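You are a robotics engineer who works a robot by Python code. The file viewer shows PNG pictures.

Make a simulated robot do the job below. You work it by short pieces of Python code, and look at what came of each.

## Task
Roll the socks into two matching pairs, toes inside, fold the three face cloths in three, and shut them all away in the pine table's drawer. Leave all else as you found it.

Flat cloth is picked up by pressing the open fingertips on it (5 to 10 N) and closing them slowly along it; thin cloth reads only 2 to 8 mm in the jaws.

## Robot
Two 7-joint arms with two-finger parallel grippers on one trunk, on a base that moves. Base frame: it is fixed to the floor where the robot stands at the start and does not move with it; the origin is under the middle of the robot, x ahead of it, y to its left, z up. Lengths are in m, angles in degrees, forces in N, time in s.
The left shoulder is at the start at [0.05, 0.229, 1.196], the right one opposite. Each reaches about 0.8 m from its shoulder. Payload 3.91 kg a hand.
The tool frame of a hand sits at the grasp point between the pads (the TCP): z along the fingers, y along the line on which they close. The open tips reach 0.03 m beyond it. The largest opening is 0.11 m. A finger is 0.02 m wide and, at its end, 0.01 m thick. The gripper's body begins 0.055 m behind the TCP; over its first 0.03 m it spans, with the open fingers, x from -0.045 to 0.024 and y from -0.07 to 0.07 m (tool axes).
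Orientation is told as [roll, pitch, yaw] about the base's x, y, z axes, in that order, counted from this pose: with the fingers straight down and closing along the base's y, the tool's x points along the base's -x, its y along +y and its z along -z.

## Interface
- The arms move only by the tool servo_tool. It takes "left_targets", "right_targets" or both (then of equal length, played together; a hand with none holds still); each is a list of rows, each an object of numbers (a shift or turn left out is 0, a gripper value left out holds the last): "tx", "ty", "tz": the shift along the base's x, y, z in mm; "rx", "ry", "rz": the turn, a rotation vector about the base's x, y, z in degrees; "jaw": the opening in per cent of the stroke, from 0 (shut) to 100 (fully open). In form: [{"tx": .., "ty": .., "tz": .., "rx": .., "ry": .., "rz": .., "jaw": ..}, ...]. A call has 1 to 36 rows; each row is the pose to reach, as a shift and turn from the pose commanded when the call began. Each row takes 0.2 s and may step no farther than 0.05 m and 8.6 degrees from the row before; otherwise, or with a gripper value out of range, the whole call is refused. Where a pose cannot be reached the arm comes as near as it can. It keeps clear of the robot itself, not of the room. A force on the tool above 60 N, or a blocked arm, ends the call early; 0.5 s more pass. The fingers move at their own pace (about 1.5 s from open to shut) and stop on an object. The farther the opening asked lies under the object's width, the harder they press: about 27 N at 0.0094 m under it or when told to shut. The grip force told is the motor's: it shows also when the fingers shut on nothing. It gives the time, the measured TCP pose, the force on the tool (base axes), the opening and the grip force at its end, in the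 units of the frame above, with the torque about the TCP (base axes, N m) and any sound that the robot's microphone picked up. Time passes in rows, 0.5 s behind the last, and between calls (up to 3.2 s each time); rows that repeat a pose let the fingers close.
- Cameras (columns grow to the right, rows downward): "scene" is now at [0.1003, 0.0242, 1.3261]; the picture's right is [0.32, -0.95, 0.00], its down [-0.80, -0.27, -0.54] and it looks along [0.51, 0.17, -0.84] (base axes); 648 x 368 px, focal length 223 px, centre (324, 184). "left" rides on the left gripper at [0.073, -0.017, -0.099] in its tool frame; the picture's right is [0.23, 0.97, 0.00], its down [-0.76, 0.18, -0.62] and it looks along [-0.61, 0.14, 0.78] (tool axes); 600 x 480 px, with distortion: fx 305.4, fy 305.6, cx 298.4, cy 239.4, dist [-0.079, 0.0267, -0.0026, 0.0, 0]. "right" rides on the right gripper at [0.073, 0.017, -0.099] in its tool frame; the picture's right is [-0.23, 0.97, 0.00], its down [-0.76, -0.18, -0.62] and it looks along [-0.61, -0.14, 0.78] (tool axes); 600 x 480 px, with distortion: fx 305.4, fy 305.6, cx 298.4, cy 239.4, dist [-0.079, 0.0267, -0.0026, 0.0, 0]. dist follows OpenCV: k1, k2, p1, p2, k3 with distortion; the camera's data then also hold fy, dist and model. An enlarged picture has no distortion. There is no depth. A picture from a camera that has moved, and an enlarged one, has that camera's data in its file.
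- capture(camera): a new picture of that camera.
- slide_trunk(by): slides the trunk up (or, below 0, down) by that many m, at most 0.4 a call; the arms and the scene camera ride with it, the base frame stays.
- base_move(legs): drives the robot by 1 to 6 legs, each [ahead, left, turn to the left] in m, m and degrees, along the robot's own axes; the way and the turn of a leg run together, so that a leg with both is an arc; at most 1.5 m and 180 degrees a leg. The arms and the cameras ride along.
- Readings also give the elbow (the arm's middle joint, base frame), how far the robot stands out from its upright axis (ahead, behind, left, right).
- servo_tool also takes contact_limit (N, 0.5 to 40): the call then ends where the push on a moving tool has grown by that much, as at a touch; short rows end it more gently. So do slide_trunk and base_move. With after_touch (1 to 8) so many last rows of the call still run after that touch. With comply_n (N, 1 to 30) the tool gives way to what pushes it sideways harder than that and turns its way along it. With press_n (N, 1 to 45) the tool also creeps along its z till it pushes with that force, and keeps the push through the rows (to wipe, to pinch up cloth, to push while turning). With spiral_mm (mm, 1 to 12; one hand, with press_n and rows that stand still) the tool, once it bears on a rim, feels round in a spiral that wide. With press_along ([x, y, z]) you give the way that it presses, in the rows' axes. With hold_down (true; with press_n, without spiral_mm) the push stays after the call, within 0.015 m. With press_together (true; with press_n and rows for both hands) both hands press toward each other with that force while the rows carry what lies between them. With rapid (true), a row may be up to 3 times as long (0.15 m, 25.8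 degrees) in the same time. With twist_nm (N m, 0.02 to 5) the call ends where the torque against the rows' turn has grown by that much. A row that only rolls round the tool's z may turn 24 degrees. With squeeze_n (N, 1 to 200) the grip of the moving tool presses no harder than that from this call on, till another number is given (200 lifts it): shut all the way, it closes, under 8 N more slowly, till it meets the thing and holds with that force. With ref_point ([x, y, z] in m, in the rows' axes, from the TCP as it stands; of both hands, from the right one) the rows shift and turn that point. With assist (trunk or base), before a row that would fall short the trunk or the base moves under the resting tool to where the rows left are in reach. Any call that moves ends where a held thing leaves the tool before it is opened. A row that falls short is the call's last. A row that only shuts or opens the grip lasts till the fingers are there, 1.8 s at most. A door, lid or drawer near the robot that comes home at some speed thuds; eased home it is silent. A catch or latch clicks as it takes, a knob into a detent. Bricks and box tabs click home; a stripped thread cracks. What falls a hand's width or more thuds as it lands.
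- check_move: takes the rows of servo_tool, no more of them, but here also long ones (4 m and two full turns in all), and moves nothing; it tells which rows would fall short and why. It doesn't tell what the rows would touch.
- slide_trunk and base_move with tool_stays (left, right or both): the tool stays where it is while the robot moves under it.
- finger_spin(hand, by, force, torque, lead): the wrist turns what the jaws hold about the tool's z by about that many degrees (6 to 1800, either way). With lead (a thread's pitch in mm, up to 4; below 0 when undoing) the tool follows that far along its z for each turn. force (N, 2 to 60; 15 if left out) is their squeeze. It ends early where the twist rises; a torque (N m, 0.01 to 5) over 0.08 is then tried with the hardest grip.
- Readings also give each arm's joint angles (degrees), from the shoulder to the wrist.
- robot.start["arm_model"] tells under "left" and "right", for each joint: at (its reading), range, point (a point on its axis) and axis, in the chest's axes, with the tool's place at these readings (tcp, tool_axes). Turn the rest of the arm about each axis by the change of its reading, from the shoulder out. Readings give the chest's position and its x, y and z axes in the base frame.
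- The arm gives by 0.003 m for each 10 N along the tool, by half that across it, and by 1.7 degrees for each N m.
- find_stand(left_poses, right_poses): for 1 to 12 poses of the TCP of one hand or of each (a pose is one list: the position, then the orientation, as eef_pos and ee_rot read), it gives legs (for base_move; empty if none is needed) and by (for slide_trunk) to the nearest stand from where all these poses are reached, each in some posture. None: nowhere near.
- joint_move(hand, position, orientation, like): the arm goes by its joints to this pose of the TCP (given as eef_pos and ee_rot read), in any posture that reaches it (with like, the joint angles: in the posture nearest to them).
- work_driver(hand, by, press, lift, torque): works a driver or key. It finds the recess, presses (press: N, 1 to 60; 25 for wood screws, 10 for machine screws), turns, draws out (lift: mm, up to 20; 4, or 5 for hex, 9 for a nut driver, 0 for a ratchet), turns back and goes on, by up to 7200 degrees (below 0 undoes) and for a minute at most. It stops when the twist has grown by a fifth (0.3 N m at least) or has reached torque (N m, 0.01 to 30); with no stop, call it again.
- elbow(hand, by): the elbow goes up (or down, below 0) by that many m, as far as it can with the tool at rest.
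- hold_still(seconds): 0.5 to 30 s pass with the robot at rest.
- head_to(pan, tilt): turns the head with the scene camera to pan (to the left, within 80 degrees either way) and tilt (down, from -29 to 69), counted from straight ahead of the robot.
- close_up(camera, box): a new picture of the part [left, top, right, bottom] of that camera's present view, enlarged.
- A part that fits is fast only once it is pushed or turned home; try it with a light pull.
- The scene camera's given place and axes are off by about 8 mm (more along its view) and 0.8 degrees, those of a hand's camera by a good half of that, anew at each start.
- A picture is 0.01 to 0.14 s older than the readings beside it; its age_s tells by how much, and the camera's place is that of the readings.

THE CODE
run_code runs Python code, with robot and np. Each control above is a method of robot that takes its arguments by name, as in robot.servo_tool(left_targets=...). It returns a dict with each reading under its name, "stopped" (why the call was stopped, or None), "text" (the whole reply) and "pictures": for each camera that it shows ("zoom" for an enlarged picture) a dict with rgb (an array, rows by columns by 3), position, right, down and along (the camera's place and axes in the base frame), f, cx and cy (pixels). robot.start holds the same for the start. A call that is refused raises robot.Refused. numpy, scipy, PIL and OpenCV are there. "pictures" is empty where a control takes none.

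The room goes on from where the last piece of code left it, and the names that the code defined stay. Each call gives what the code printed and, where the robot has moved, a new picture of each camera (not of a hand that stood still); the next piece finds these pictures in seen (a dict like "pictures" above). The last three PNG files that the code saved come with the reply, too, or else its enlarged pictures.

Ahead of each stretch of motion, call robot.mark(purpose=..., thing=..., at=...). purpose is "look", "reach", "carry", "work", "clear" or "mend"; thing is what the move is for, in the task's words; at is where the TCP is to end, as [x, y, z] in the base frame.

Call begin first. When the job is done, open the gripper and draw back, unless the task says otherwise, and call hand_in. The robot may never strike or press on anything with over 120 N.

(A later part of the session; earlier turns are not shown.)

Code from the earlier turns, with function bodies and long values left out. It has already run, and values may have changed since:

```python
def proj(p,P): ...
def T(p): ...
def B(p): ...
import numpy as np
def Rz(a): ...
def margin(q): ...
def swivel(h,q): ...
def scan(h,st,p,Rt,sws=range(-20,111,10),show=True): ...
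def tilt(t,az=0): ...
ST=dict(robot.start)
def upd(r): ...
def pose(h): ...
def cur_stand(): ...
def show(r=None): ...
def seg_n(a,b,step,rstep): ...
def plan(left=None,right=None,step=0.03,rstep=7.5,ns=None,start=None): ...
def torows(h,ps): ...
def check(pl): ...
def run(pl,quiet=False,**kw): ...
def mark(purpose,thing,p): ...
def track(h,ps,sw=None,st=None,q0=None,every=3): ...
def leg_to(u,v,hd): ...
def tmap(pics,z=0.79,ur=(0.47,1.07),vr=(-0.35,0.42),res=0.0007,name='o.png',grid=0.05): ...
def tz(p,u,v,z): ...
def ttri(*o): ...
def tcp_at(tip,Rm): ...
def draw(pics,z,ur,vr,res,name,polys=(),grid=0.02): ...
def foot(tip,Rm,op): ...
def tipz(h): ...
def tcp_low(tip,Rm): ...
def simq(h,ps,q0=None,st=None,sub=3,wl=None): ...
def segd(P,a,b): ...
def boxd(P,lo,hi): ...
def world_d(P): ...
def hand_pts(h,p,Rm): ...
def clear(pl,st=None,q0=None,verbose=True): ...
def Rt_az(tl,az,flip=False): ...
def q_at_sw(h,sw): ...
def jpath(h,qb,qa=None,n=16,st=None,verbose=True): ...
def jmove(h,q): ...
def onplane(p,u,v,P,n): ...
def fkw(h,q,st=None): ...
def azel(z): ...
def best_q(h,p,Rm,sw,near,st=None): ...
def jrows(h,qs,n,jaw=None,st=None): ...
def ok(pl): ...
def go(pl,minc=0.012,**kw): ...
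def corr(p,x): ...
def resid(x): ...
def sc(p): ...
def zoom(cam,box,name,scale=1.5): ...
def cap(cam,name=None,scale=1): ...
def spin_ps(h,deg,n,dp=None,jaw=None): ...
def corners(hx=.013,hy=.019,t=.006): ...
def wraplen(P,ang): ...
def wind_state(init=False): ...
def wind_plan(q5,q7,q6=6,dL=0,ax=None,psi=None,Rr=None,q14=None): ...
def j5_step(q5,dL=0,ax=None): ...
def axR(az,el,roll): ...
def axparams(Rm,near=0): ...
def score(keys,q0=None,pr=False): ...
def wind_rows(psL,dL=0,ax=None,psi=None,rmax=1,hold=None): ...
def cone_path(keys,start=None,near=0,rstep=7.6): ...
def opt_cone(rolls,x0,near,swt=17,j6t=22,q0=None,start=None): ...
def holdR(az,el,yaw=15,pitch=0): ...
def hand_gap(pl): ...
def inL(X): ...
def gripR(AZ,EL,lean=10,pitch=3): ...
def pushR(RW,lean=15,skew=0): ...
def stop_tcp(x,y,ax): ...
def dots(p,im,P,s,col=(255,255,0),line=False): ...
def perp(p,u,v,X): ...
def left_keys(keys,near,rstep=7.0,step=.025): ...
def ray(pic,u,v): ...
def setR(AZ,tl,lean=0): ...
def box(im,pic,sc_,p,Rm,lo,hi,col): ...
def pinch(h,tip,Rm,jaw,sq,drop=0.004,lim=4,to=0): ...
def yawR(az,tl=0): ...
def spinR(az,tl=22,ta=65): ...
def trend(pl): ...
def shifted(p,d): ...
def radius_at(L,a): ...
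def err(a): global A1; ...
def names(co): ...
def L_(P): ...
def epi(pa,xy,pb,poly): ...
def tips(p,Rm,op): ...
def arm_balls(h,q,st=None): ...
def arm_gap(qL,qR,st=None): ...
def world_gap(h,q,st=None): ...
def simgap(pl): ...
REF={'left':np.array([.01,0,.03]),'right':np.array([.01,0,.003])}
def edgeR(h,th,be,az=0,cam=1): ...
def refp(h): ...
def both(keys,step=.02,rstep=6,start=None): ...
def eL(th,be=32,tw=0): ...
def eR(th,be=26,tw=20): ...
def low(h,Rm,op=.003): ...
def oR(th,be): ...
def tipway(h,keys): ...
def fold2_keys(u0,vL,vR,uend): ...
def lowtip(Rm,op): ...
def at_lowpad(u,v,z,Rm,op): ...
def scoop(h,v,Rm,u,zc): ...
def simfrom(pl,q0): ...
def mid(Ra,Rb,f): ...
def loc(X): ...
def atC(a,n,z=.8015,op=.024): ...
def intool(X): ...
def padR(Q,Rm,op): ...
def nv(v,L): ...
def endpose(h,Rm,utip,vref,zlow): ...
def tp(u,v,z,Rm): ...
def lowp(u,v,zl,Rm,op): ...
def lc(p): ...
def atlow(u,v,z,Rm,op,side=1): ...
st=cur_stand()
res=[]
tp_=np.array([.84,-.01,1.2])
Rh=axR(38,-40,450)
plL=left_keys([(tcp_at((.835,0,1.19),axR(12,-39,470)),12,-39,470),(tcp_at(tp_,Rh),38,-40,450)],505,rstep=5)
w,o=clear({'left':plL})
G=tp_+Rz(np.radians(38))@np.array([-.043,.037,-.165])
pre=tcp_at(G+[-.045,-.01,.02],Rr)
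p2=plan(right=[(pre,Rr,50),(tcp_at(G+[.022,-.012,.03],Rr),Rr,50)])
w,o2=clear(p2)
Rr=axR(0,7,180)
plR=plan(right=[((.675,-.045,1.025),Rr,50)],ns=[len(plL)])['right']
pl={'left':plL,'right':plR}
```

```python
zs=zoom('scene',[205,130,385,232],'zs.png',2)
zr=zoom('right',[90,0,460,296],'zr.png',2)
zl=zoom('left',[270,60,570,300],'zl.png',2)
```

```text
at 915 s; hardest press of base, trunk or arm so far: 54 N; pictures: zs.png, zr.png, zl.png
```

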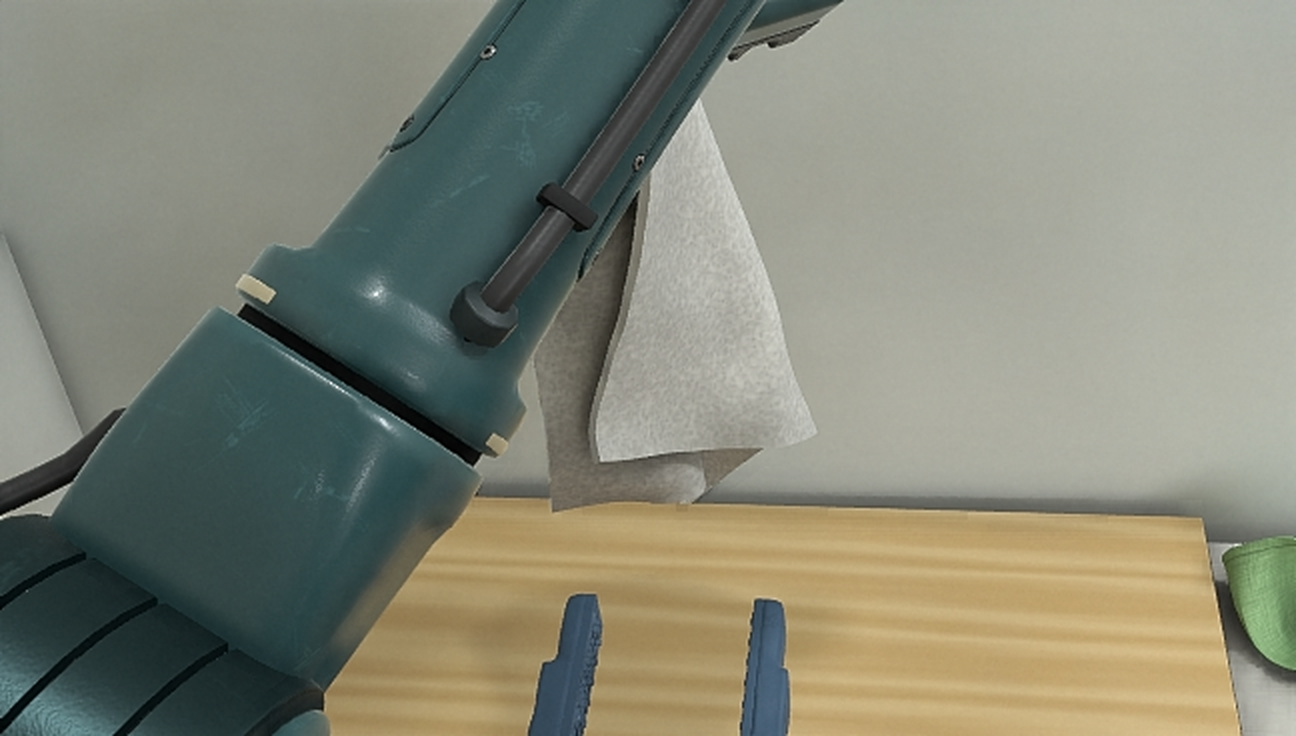

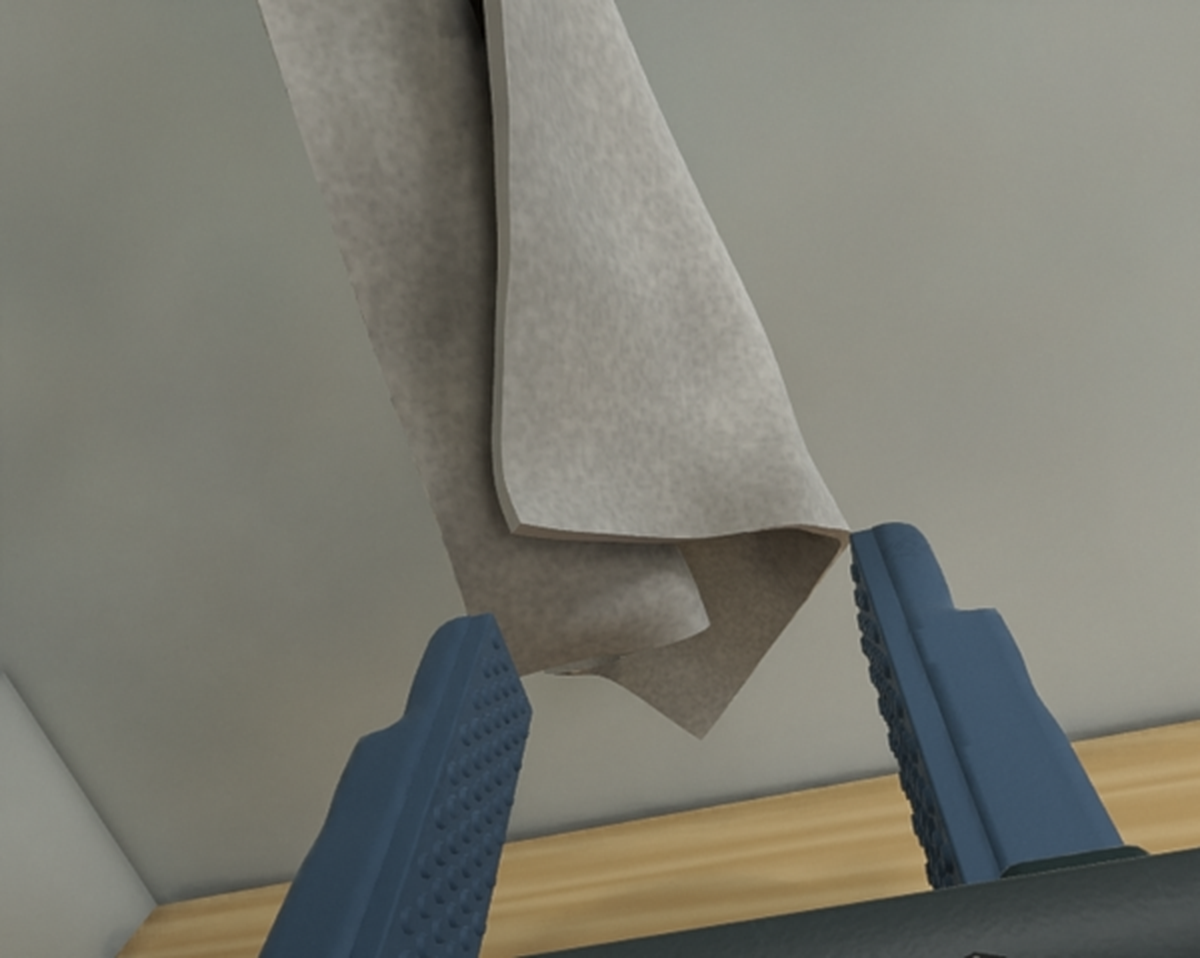

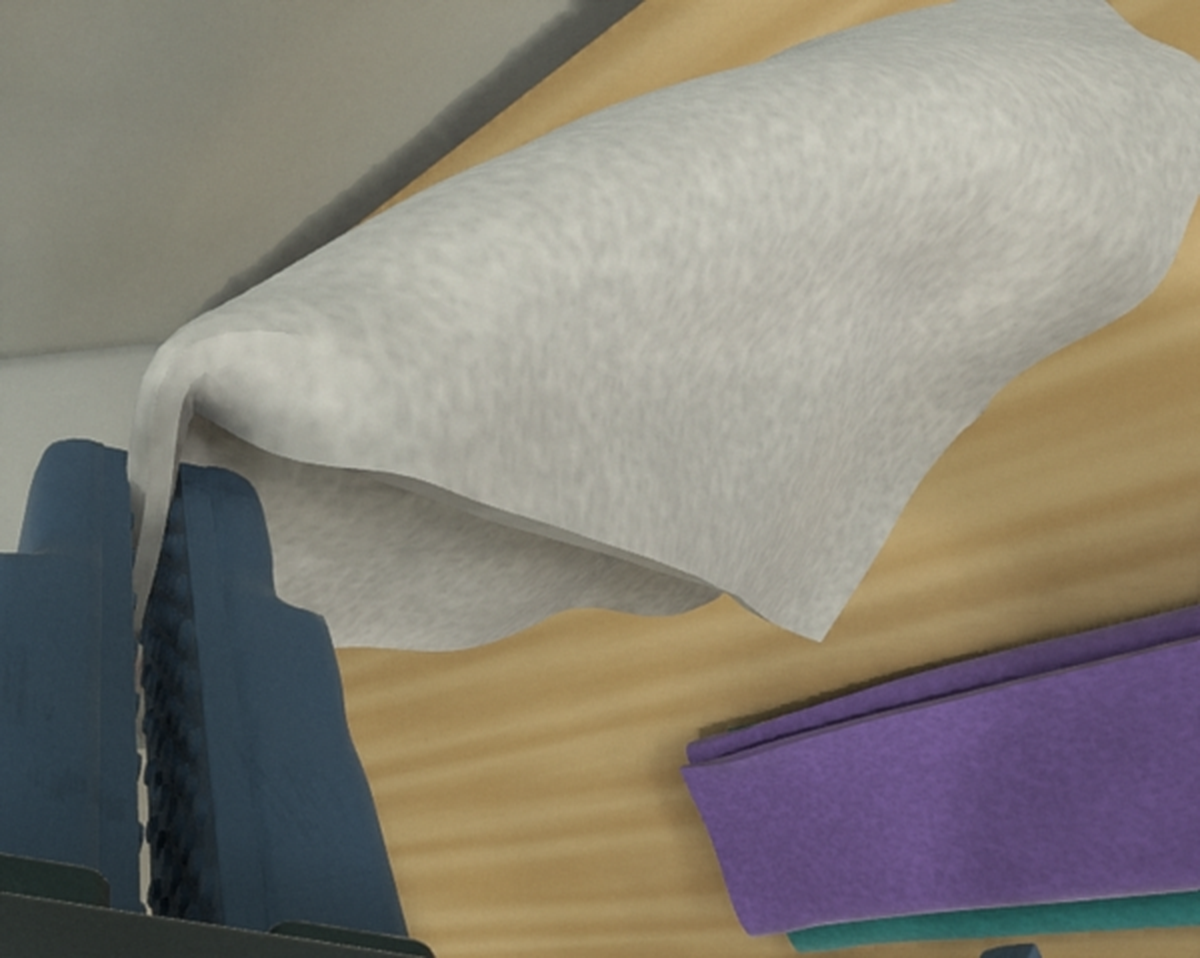

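```python
zc=lc(zl)
print('G4',ttri((zr,518/2,527/2),(zc,823/2,640/2)),ttri((zr,518/2,527/2),(zs,600/2,461/2)))
print('G2',ttri((zs,553/2,512/2),(zc,690/2,612/2)))
er=np.array([(518,527),(502,470),(503,380),(508,250),(508,100),(503,0)])/2
for xy in [(770,620),(722,590),(640,555),(520,515)]: print('edge',epi(zc,np.array(xy)/2,zr,er))
br=np.array([(518,527),(600,535),(700,538),(790,526),(850,530)])/2
for xy in [(870,570),(925,475),(1000,388),(1150,295)]: print('bottom',epi(zc,np.array(xy)/2,zr,br))
kr=np.array([(260,0),(330,220),(400,420),(470,610)])/2
for xy in [(340,648),(450,650),(580,608),(670,617)]: print('back edge',epi(zc,np.array(xy)/2,zr,kr))
pR,RR=pose('right'); print('right left fingertip in left cam',proj(zc,B(pR+RR@np.array([.01,-.032,.03])))*2, ttri((zr,470/2,616/2),(zc,1010/2,947/2)), (pR+RR@np.array([.01,-.032,.03])).round(4))
```

```text
G4 (array([ 0.7828, -0.0098,  1.0296]), np.float64(0.0039)) (array([ 0.7717, -0.0062,  1.0334]), np.float64(0.0028))
G2 (array([0.7941, 0.0281, 0.9852]), np.float64(0.0033))
edge (array([ 0.7907, -0.0044,  1.0287]), np.float64(0.0005))
edge (array([ 0.801 , -0.0017,  1.0377]), np.float64(0.0))
edge (array([ 0.8154, -0.0249,  1.1119]), np.float64(0.0))
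edge (array([ 0.8289, -0.0238,  1.1318]), np.float64(0.0039))
bottom (array([ 0.7943, -0.0241,  1.0211]), np.float64(0.0001))
bottom (array([ 0.8093, -0.0372,  1.0128]), np.float64(0.0))
bottom (array([ 0.8207, -0.0528,  1.0066]), np.float64(0.0001))
bottom (array([ 0.827 , -0.0771,  1.0006]), np.float64(0.0001))
back edge (array([0.8185, 0.0212, 1.1361]), np.float64(0.0001))
back edge (array([0.8105, 0.0201, 1.1069]), np.float64(0.0))
back edge (array([0.808 , 0.0204, 1.0563]), np.float64(0.0002))
back edge (array([0.7978, 0.017 , 1.0263]), np.float64(0.0001))
right left fingertip in left cam [[ 946.4332 1008.0662]] (array([ 0.7115, -0.0199,  1.0341]), np.float64(0.0073)) [ 0.7033 -0.0139  1.0386]
at 915 s; hardest press of base, trunk or arm so far: 54 N; pictures: none, as the robot has not moved
```

```python
Rr=axR(-10,9,180)
tipR=np.array([.813,-.027,1.058])
pl=plan(right=[(tcp_at(tipR-Rr[:,2]*.05,Rr),Rr,42),(tcp_at(tipR,Rr),Rr,42)],step=.015)
simgap(pl)
r=go(pl,minc=.03)
zr=zoom('right',[150,40,450,280],'zr.png',2)
zl=zoom('left',[330,100,600,316],'zl.png',2)
```

```text
right clear (0.148, 'fore', 'table', 0) margin 11 err 0.000 end q [ 60  -3 -97  62 -33 -94 -73] E [ 0.54 -0.27  1.12]
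  arm gap 0.054 at 2
  right clear (0.148, 'fore', 'table', 0) margin 11 err 0.000 end q [ 60  -3 -97  62 -33 -94 -73] E [ 0.54 -0.27  1.12]
9 rows; every row is in reach
left p [ 0.8214 -0.0238  1.2192] z [ 0.6   0.47 -0.65] x [ 0.62 -0.78  0.  ] open 0.0045 grip 16.4 F [-0.3 -1.3  0.7] q [  70  -21  -32   57  -21 -100  146] E [0.492 0.034 1.194] sw 23
right p [ 0.7844 -0.0214  1.0535] z [ 0.97 -0.17  0.16] x [-0.15  0.03  0.99] open 0.0464 grip 0.0 F [-2.5  1.3 -1.7] q [ 60  -3 -96  62 -34 -93 -73] E [ 0.535 -0.265  1.121] sw 77
t 917.0 chest [ 0.191  -0.1305  1.2781] hd [0.2177, -0.0772, 25.6] out [0.67, 0.3, 0.3, 0.3]
  > right joints allow a turn about the tool's z of: [260.0, -130.0]
  > hardest press of base, trunk or arm so far: 54 N
  > stops so far: 1
at 918 s; hardest press of base, trunk or arm so far: 54 N; pictures: scene, right, zr.png, zl.png
```

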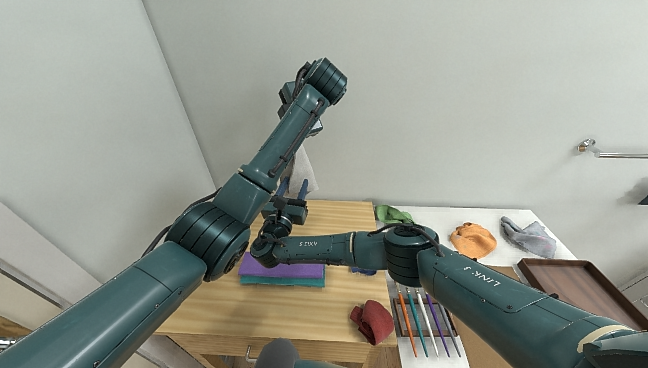

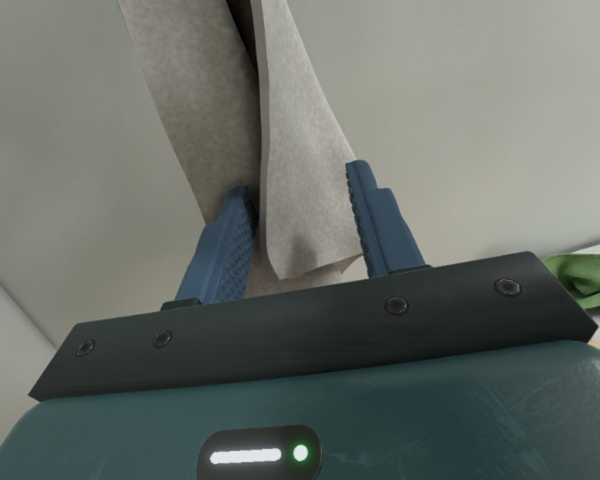

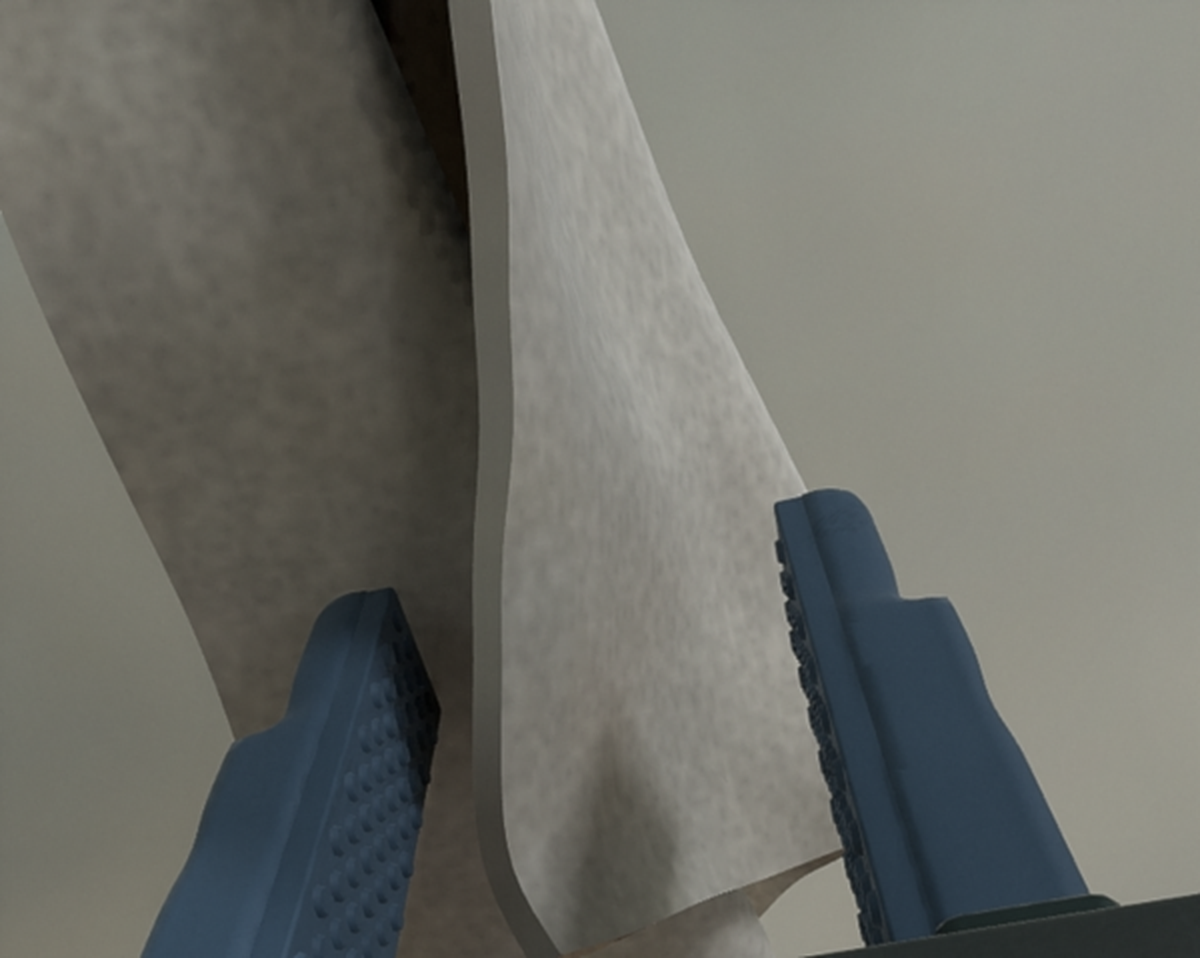

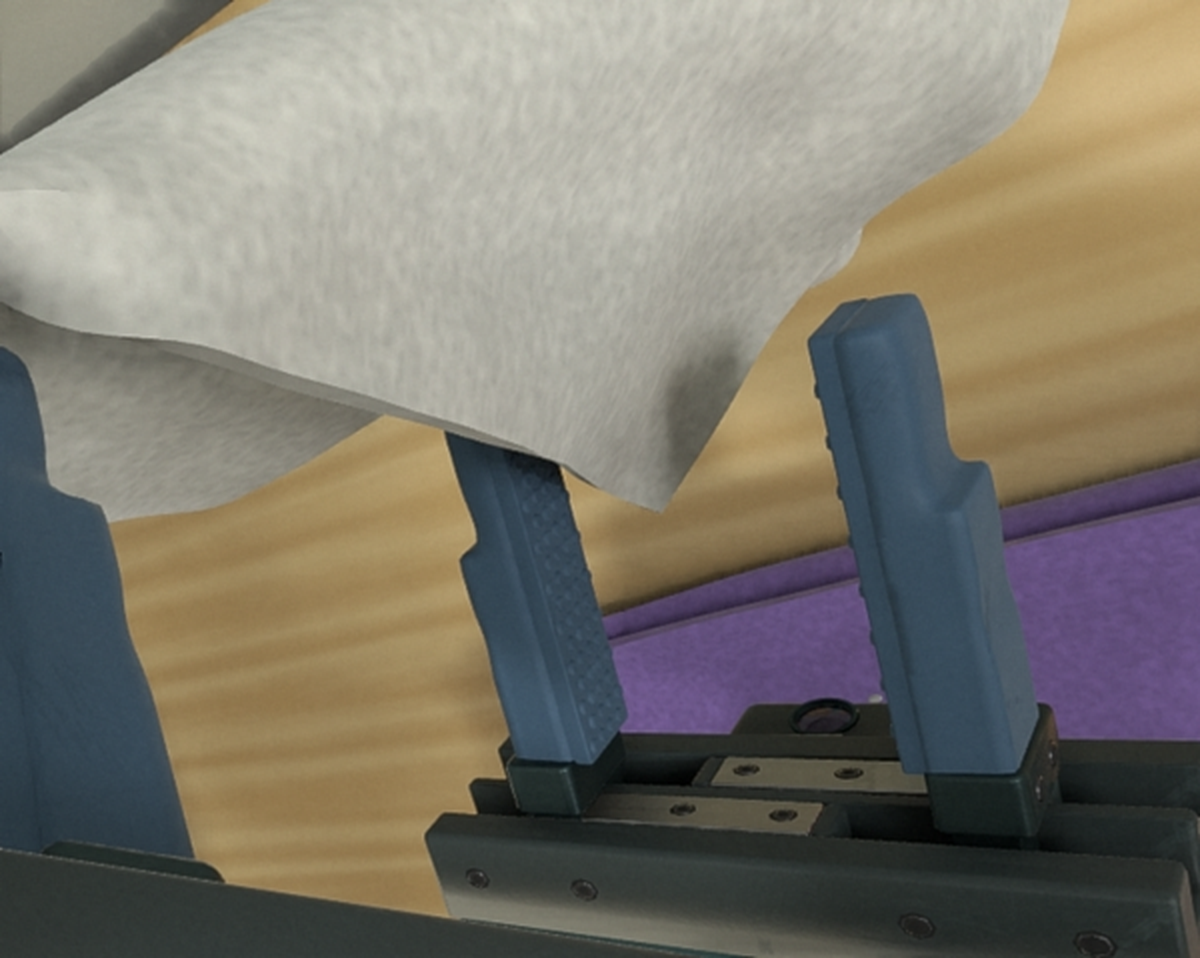

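```python
zc=lc(zl); pR,RR=pose('right')
it=lambda X:(RR.T@(X-pR)*1e3).round(1)
X,e=ttri((zr,560/2,957/2),(zc,665/2,510/2)); print('corner',it(X),e)
Y,e=ttri((zr,777/2,502/2),(zc,809/2,342/2)); print('right tip',it(Y),e)
er=np.array([(560,957),(505,860),(488,740),(488,560),(495,400),(490,200),(472,0)])/2
for xy in [(610,490),(560,462),(500,445),(445,428),(385,410)]:
    X,e=epi(zc,np.array(xy)/2,zr,er); print(it(X),e)
```

```text
corner [-25.2  -7.3  -2.4] 0.0024
right tip [ 8.3 28.5 33.9] 0.0035
[-22.6 -12.4   4.1] 0.0001
[ -9.8 -14.6  15. ] 0.0
[37.1 -2.3 33.4] 0.0
[61.   2.2 43.9] 0.0
[66.1  0.1 49.9] 0.0026
at 918 s; hardest press of base, trunk or arm so far: 54 N; pictures: none, as the robot has not moved
```

```python
p1=pR+RR[:,2]*.009-RR[:,1]*.002-RR[:,0]*.001
pl=plan(right=[(p1,RR,36),(p1-RR[:,1]*.002,RR,10),(None,None,0),(None,None,0)],ns=[2,5,2,2])
r=run(pl,squeeze_n=14)
zr=zoom('right',[150,40,450,280],'zr.png',2)
zl=zoom('left',[330,100,600,316],'zl.png',2)
```

```text
left p [ 0.8213 -0.0237  1.2192] z [ 0.6   0.47 -0.65] x [ 0.62 -0.78  0.  ] open 0.0045 grip 16.5 F [-0.3 -1.4  0.7] q [  70  -21  -32   57  -21 -100  146] E [0.492 0.034 1.194] sw 23
right p [ 0.7941 -0.0192  1.0539] z [ 0.97 -0.17  0.16] x [-0.15  0.03  0.99] open 0.0034 grip 13.7 F [-2.1  1.1 -1.7] q [ 61  -4 -97  59 -32 -92 -72] E [ 0.537 -0.259  1.127] sw 79
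t 927.2 chest [ 0.1909 -0.1305  1.2779] hd [0.2177, -0.0772, 25.6] out [0.67, 0.3, 0.3, 0.3]
  > left_mean force: [0.1, -1.27, 0.72]
  > right_mean force: [-2.35, 0.5, -1.69]
  > right joints allow a turn about the tool's z of: [260.0, -130.0]
  > hardest press of base, trunk or arm so far: 54 N
  > stops so far: 1
at 927 s; hardest press of base, trunk or arm so far: 54 N; pictures: scene, right, zr.png, zl.png
```

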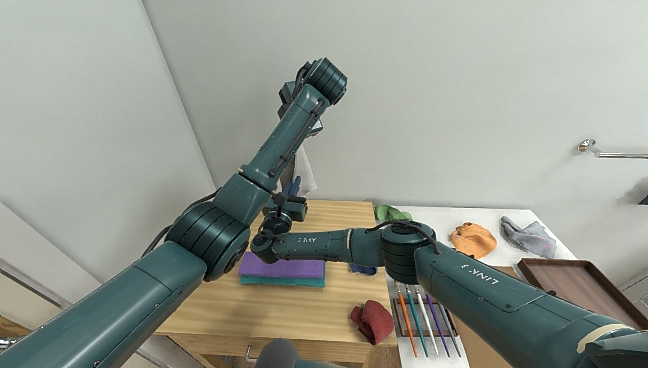

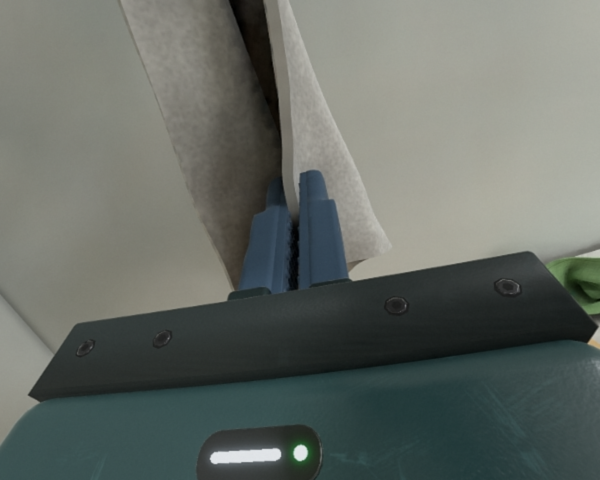

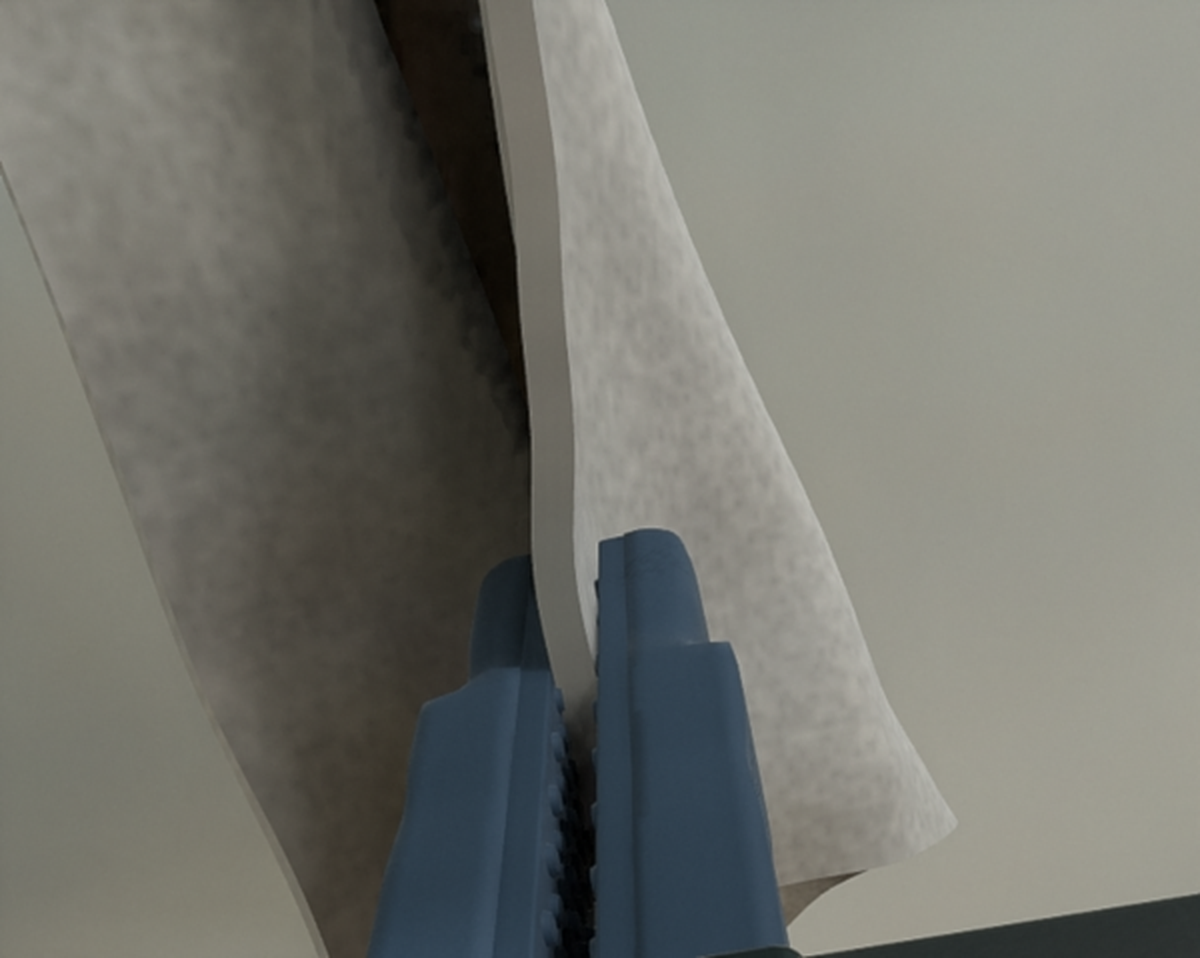

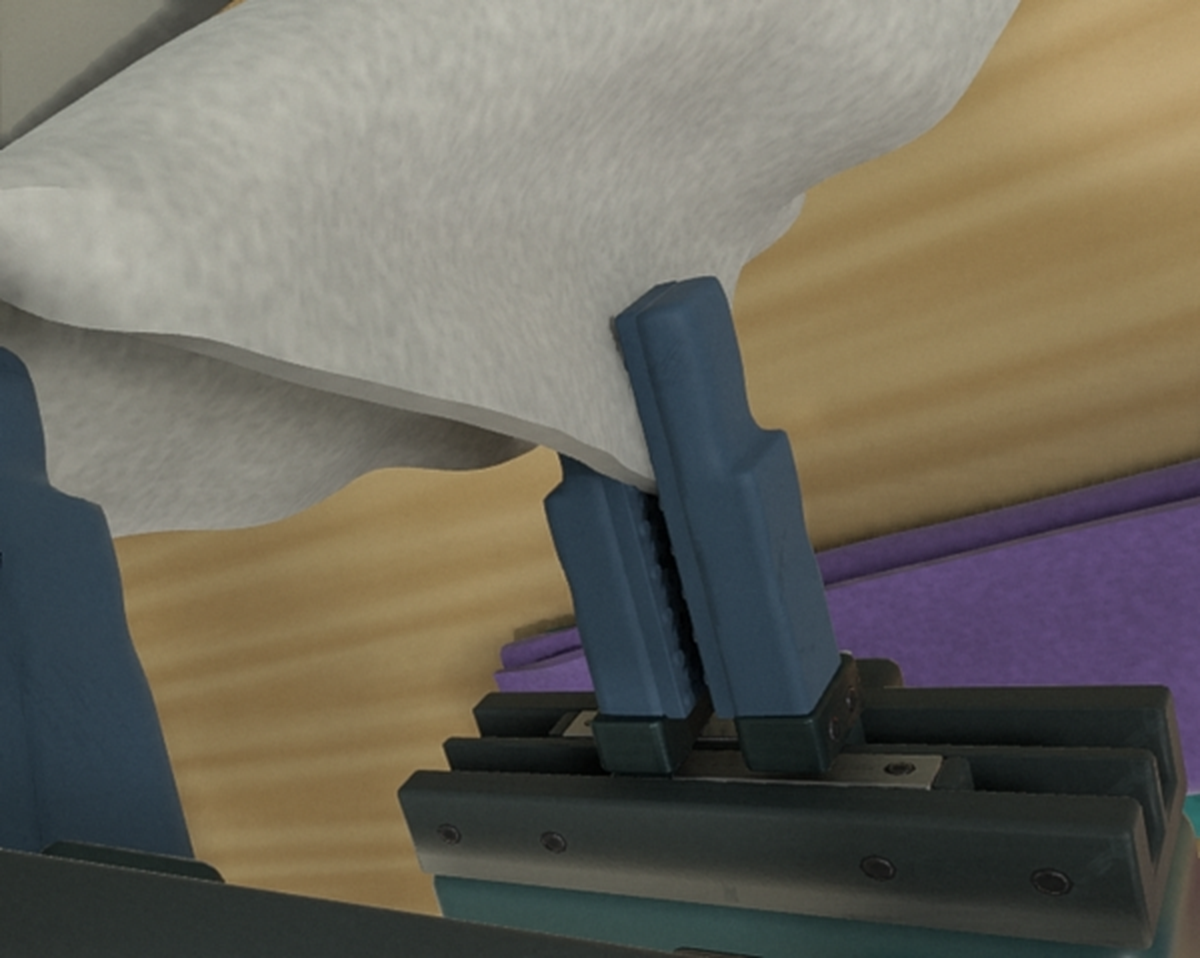

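```python
REF['left']=np.array([.01,0,.028]); REF['right']=np.array([.01,0,.008])
a,b=refp('left'),refp('right'); print(a,b,np.linalg.norm(a-b), axparams(eL(45,22),450))
Lg=.168
keys=[((.79,-.035,1.14),nv((.2,.55,.8),.15),axR(12,-41,452),axR(12,-8,190)),
      ((.72,-.01,1.13),nv((.08,.92,.38),.162),axR(-15,-41,460),axR(26,-28,212)),
      ((.64,0.012,1.12),(0,Lg,0),eL(45,22),eR(42,26,8))]
pl=both(keys); simgap(pl); hand_gap(pl)
w,o=clear(pl,verbose=False); print([round(swivel('left',x[0])) for x in o['left'][::2]],[round(x[0][5]) for x in o['left'][::2]]); print([round(swivel('right',x[0])) for x in o['right'][::2]])
q0={h:o[h][-1][0] for h in o}
st0=(np.array(keys[-1][0]),np.array(keys[-1][1]),keys[-1][2],keys[-1][3],0,0)
p2=both([((.575,.014,1.105),(0,Lg,0),eL(43,24),eR(38,26,5)),((.538,.015,1.066),(0,Lg,0),eL(40,26),eR(32,26,0)),((.625,.015,.99),(0,Lg,0),eL(40,22),eR(38,26,5)),((.69,.015,.90),(0,Lg,0),eL(25,15),eR(30,22,12))],start=st0)
_=clear(p2,q0=q0)
```

```text
[ 0.8443 -0.0183  1.2011] [ 0.8004 -0.0203  1.065 ] 0.1430253490520234 (np.float64(-29.742756053058383), np.float64(-40.96652592722883), np.float64(470.53628109749445))
  left clear (0.078, 'upper', 'lever', 17) margin 5 err 0.001 end q [  25   10    1  126   40 -104   96] E [0.33 0.18 1.01]
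  right clear (0.18, 'fore', 'table', 0) margin 16 err 0.001 end q [ 103   33 -109  128   40  -62 -149] E [ 0.57 -0.45  1.33]
  arm gap 0.039 at 2
hand gap 0.044 3
[23, 21, 19, 17, 15, 13, 12, 10, 9] [-101, -101, -100, -101, -101, -101, -101, -103, -104]
[80, 83, 86, 89, 92, 94, 97, 100, 103]
  left clear (0.078, 'upper', 'lever', 0) margin 4 err 0.001 end q [ 20   5  -7  93  24 -88  87] E [0.32 0.15 0.99]
  right clear (0.097, 'body', 'table', 18) margin 6 err 0.000 end q [  80   24 -120   97   31  -42 -145] E [ 0.58 -0.4   1.22]
at 927 s; hardest press of base, trunk or arm so far: 54 N; pictures: none, as the robot has not moved
```

```python
keys=[((.795,-.035,1.145),nv((.2,.55,.8),.152),axR(12,-41,452),axR(12,-8,190)),
      ((.73,-.01,1.14),nv((.08,.92,.38),.162),axR(-15,-40,460),axR(26,-28,212)),
      ((.645,0.012,1.122),(0,Lg,0),eL(46,23),eR(42,26,8))]
pl=both(keys); g=simgap(pl)
mark('work','grey face cloth',(.645,.012,1.122))
if g>.03: r=go(pl,minc=.04)
```

```text
left clear (0.079, 'upper', 'lever', 17) margin 5 err 0.001 end q [  25   10    1  125   41 -103   95] E [0.34 0.18 1.01]
  right clear (0.18, 'fore', 'table', 0) margin 17 err 0.001 end q [ 103   34 -109  127   41  -61 -150] E [ 0.57 -0.45  1.33]
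  arm gap 0.040 at 2
  left clear (0.079, 'upper', 'lever', 17) margin 5 err 0.001 end q [  25   10    1  125   41 -103   95] E [0.34 0.18 1.01]
  right clear (0.18, 'fore', 'table', 0) margin 17 err 0.001 end q [ 103   34 -109  127   41  -61 -150] E [ 0.57 -0.45  1.33]
18 rows; every row is in reach
left p [0.6294 0.1159 1.1378] z [ 0.66 -0.39 -0.64] x [-0.28 -0.92  0.28] open 0.0045 grip 16.3 F [-0.2 -2.3 -1.1] q [  25   12    0  125   43 -101   97] E [0.332 0.192 1.011] sw 11
right p [ 0.6412 -0.0844  1.123 ] z [ 0.6   0.44 -0.67] x [-0.19  0.89  0.41] open 0.0034 grip 14.1 F [-1.6  2.  -1.5] q [ 103   34 -109  127   41  -62 -150] E [ 0.566 -0.454  1.331] sw 105
t 931.5 chest [ 0.191  -0.1303  1.2775] hd [0.2177, -0.0772, 25.6] out [0.5, 0.3, 0.35, 0.45]
  > left joints allow a turn about the tool's z of: [300.0, -100.0]
  > right joints allow a turn about the tool's z of: [350.0, -70.0]
  > hardest press of base, trunk or arm so far: 54 N
  > stops so far: 1
at 932 s; hardest press of base, trunk or arm so far: 54 N; pictures: scene, right, left
```

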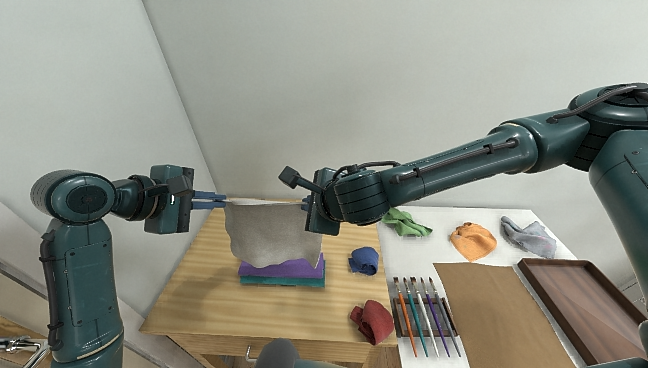

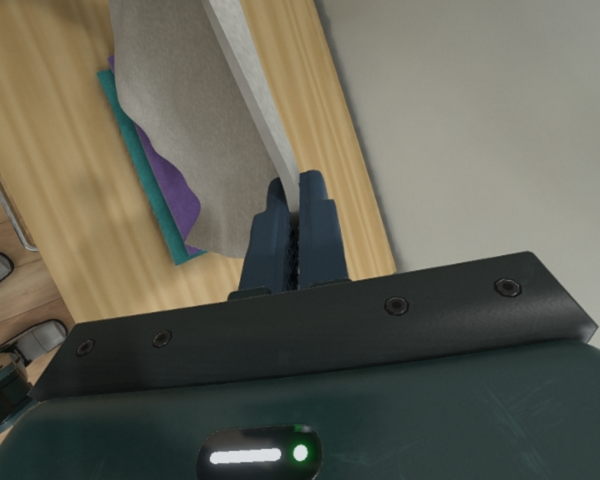

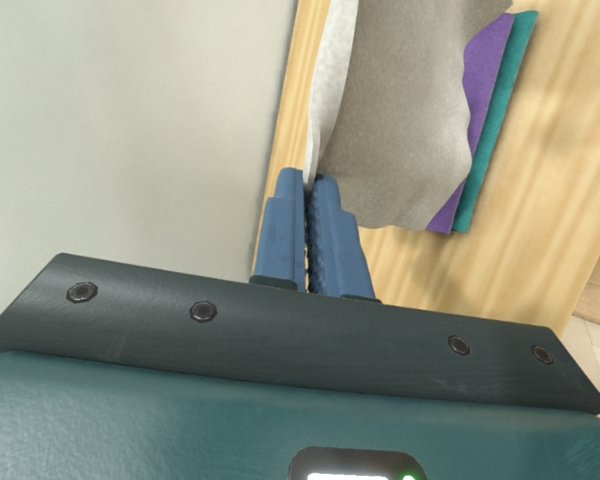

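```python
zs=zoom('scene',[195,180,365,277],'zs.png',2)
zl=zoom('left',[230,0,560,264],'zl.png',2)
zr=zoom('right',[40,0,370,264],'zr.png',2)
```

```text
at 934 s; hardest press of base, trunk or arm so far: 54 N; pictures: zs.png, zl.png, zr.png
```

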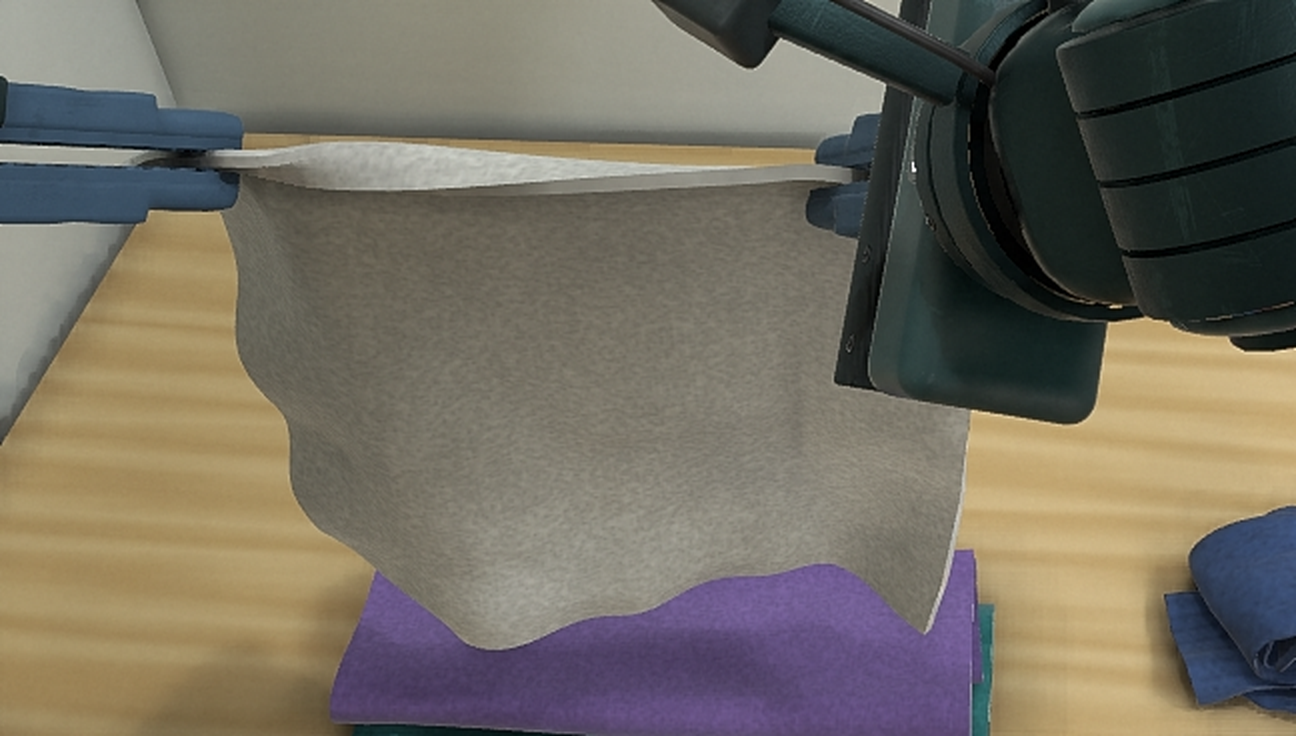

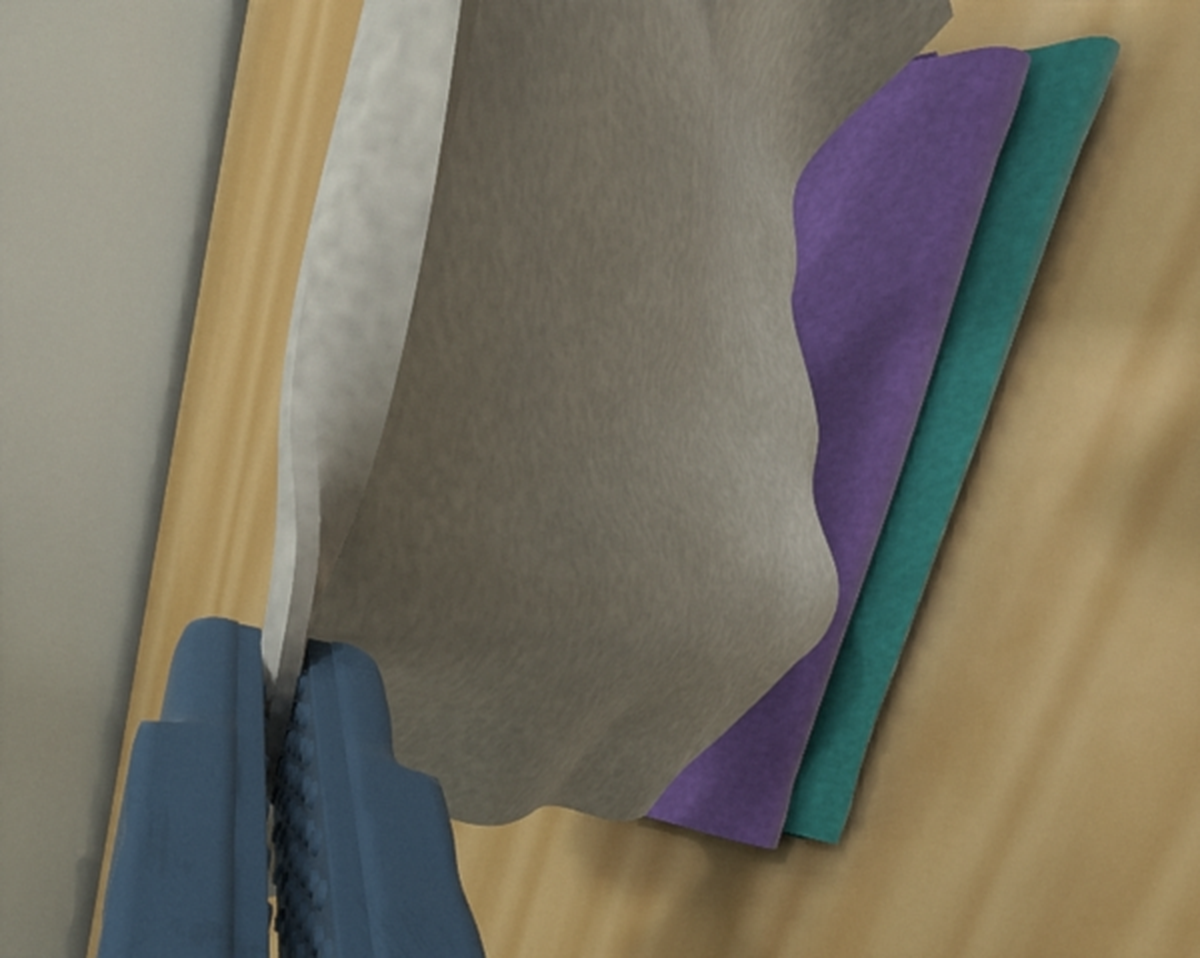

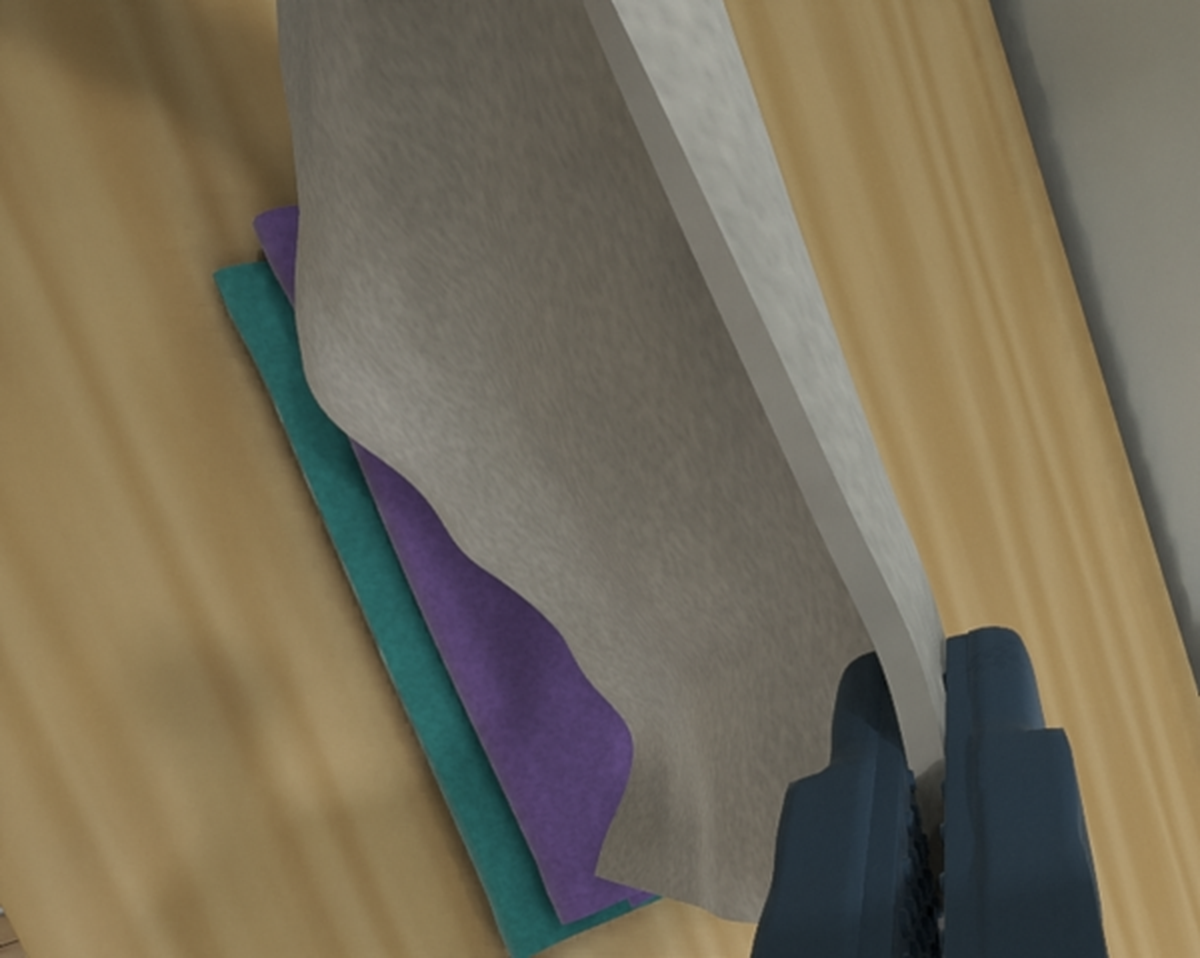

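```python
REF['right']=np.array([.01,0,.028])
a,b=refp('left'),refp('right'); print(a,b,np.linalg.norm(a-b))
Lg=.159
pl=both([((.58,.018,1.10),(0,Lg,0),eL(43,24),eR(38,26,5)),((.538,.018,1.052),(0,Lg,0),eL(40,25),eR(33,26,0))])
simgap(pl)
r=go(pl,minc=.04)
```

```text
[0.6452 0.0957 1.1228] [ 0.6562 -0.0632  1.1085] 0.15986615894535983
  left clear (0.067, 'upper', 'lever', 0) margin 4 err 0.000 end q [   1   13    9  140   48 -101   93] E [0.21 0.18 0.98]
  right clear (0.259, 'body', 'table', 8) margin 4 err 0.000 end q [  97   25 -112  140   36  -73 -139] E [ 0.58 -0.41  1.3 ]
  arm gap 0.083 at 4
  left clear (0.067, 'upper', 'lever', 0) margin 4 err 0.000 end q [   1   13    9  140   48 -101   93] E [0.21 0.18 0.98]
  right clear (0.259, 'body', 'table', 8) margin 4 err 0.000 end q [  97   25 -112  140   36  -73 -139] E [ 0.58 -0.41  1.3 ]
9 rows; every row is in reach
left p [0.5246 0.1186 1.0683] z [ 0.58 -0.42 -0.7 ] x [-0.27 -0.91  0.32] open 0.0043 grip 16.1 F [-0.3 -1.4 -1. ] q [  0  21   6 140  51 -95  99] E [0.2  0.22 0.99] sw 22
right p [ 0.527  -0.0827  1.0688] z [ 0.49  0.44 -0.76] x [-0.24  0.9   0.37] open 0.0034 grip 14.0 F [-1.3  1.6 -1.6] q [  97   25 -112  140   36  -73 -139] E [ 0.582 -0.411  1.304] sw 103
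t 937.6 chest [ 0.1911 -0.1306  1.2779] hd [0.2177, -0.0772, 25.6] out [0.4, 0.3, 0.41, 0.41]
  > left joints allow a turn about the tool's z of: [300.0, -80.0]
  > right joints allow a turn about the tool's z of: [290.0, -110.0]
  > hardest press of base, trunk or arm so far: 54 N
  > stops so far: 1
at 938 s; hardest press of base, trunk or arm so far: 54 N; pictures: scene, right, left
```

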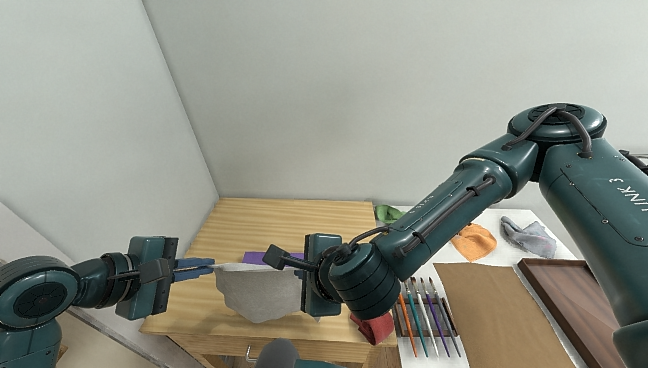

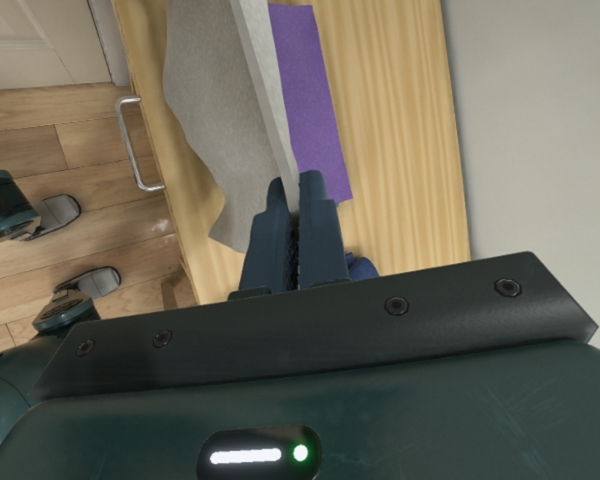

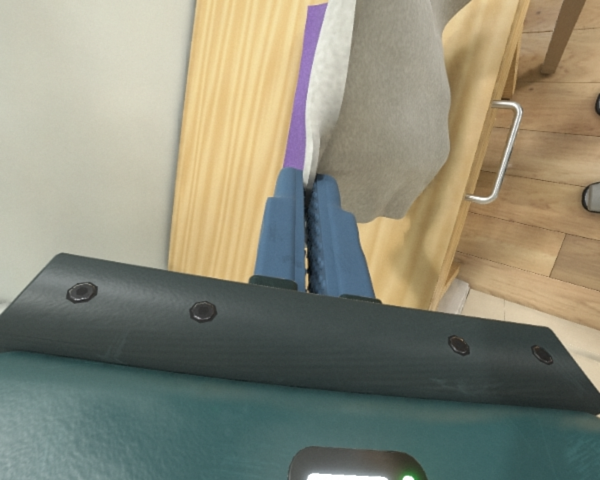

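```python
zs=zoom('scene',[195,245,345,330],'zs.png',2)
zl=zoom('left',[230,0,560,264],'zl.png',2)
zr=zoom('right',[70,0,400,264],'zr.png',2)
print(world_gap('left',np.array(ST['left_joint angles'])))
```

```text
0.05976465708831819
at 940 s; hardest press of base, trunk or arm so far: 54 N; pictures: zs.png, zl.png, zr.png
```

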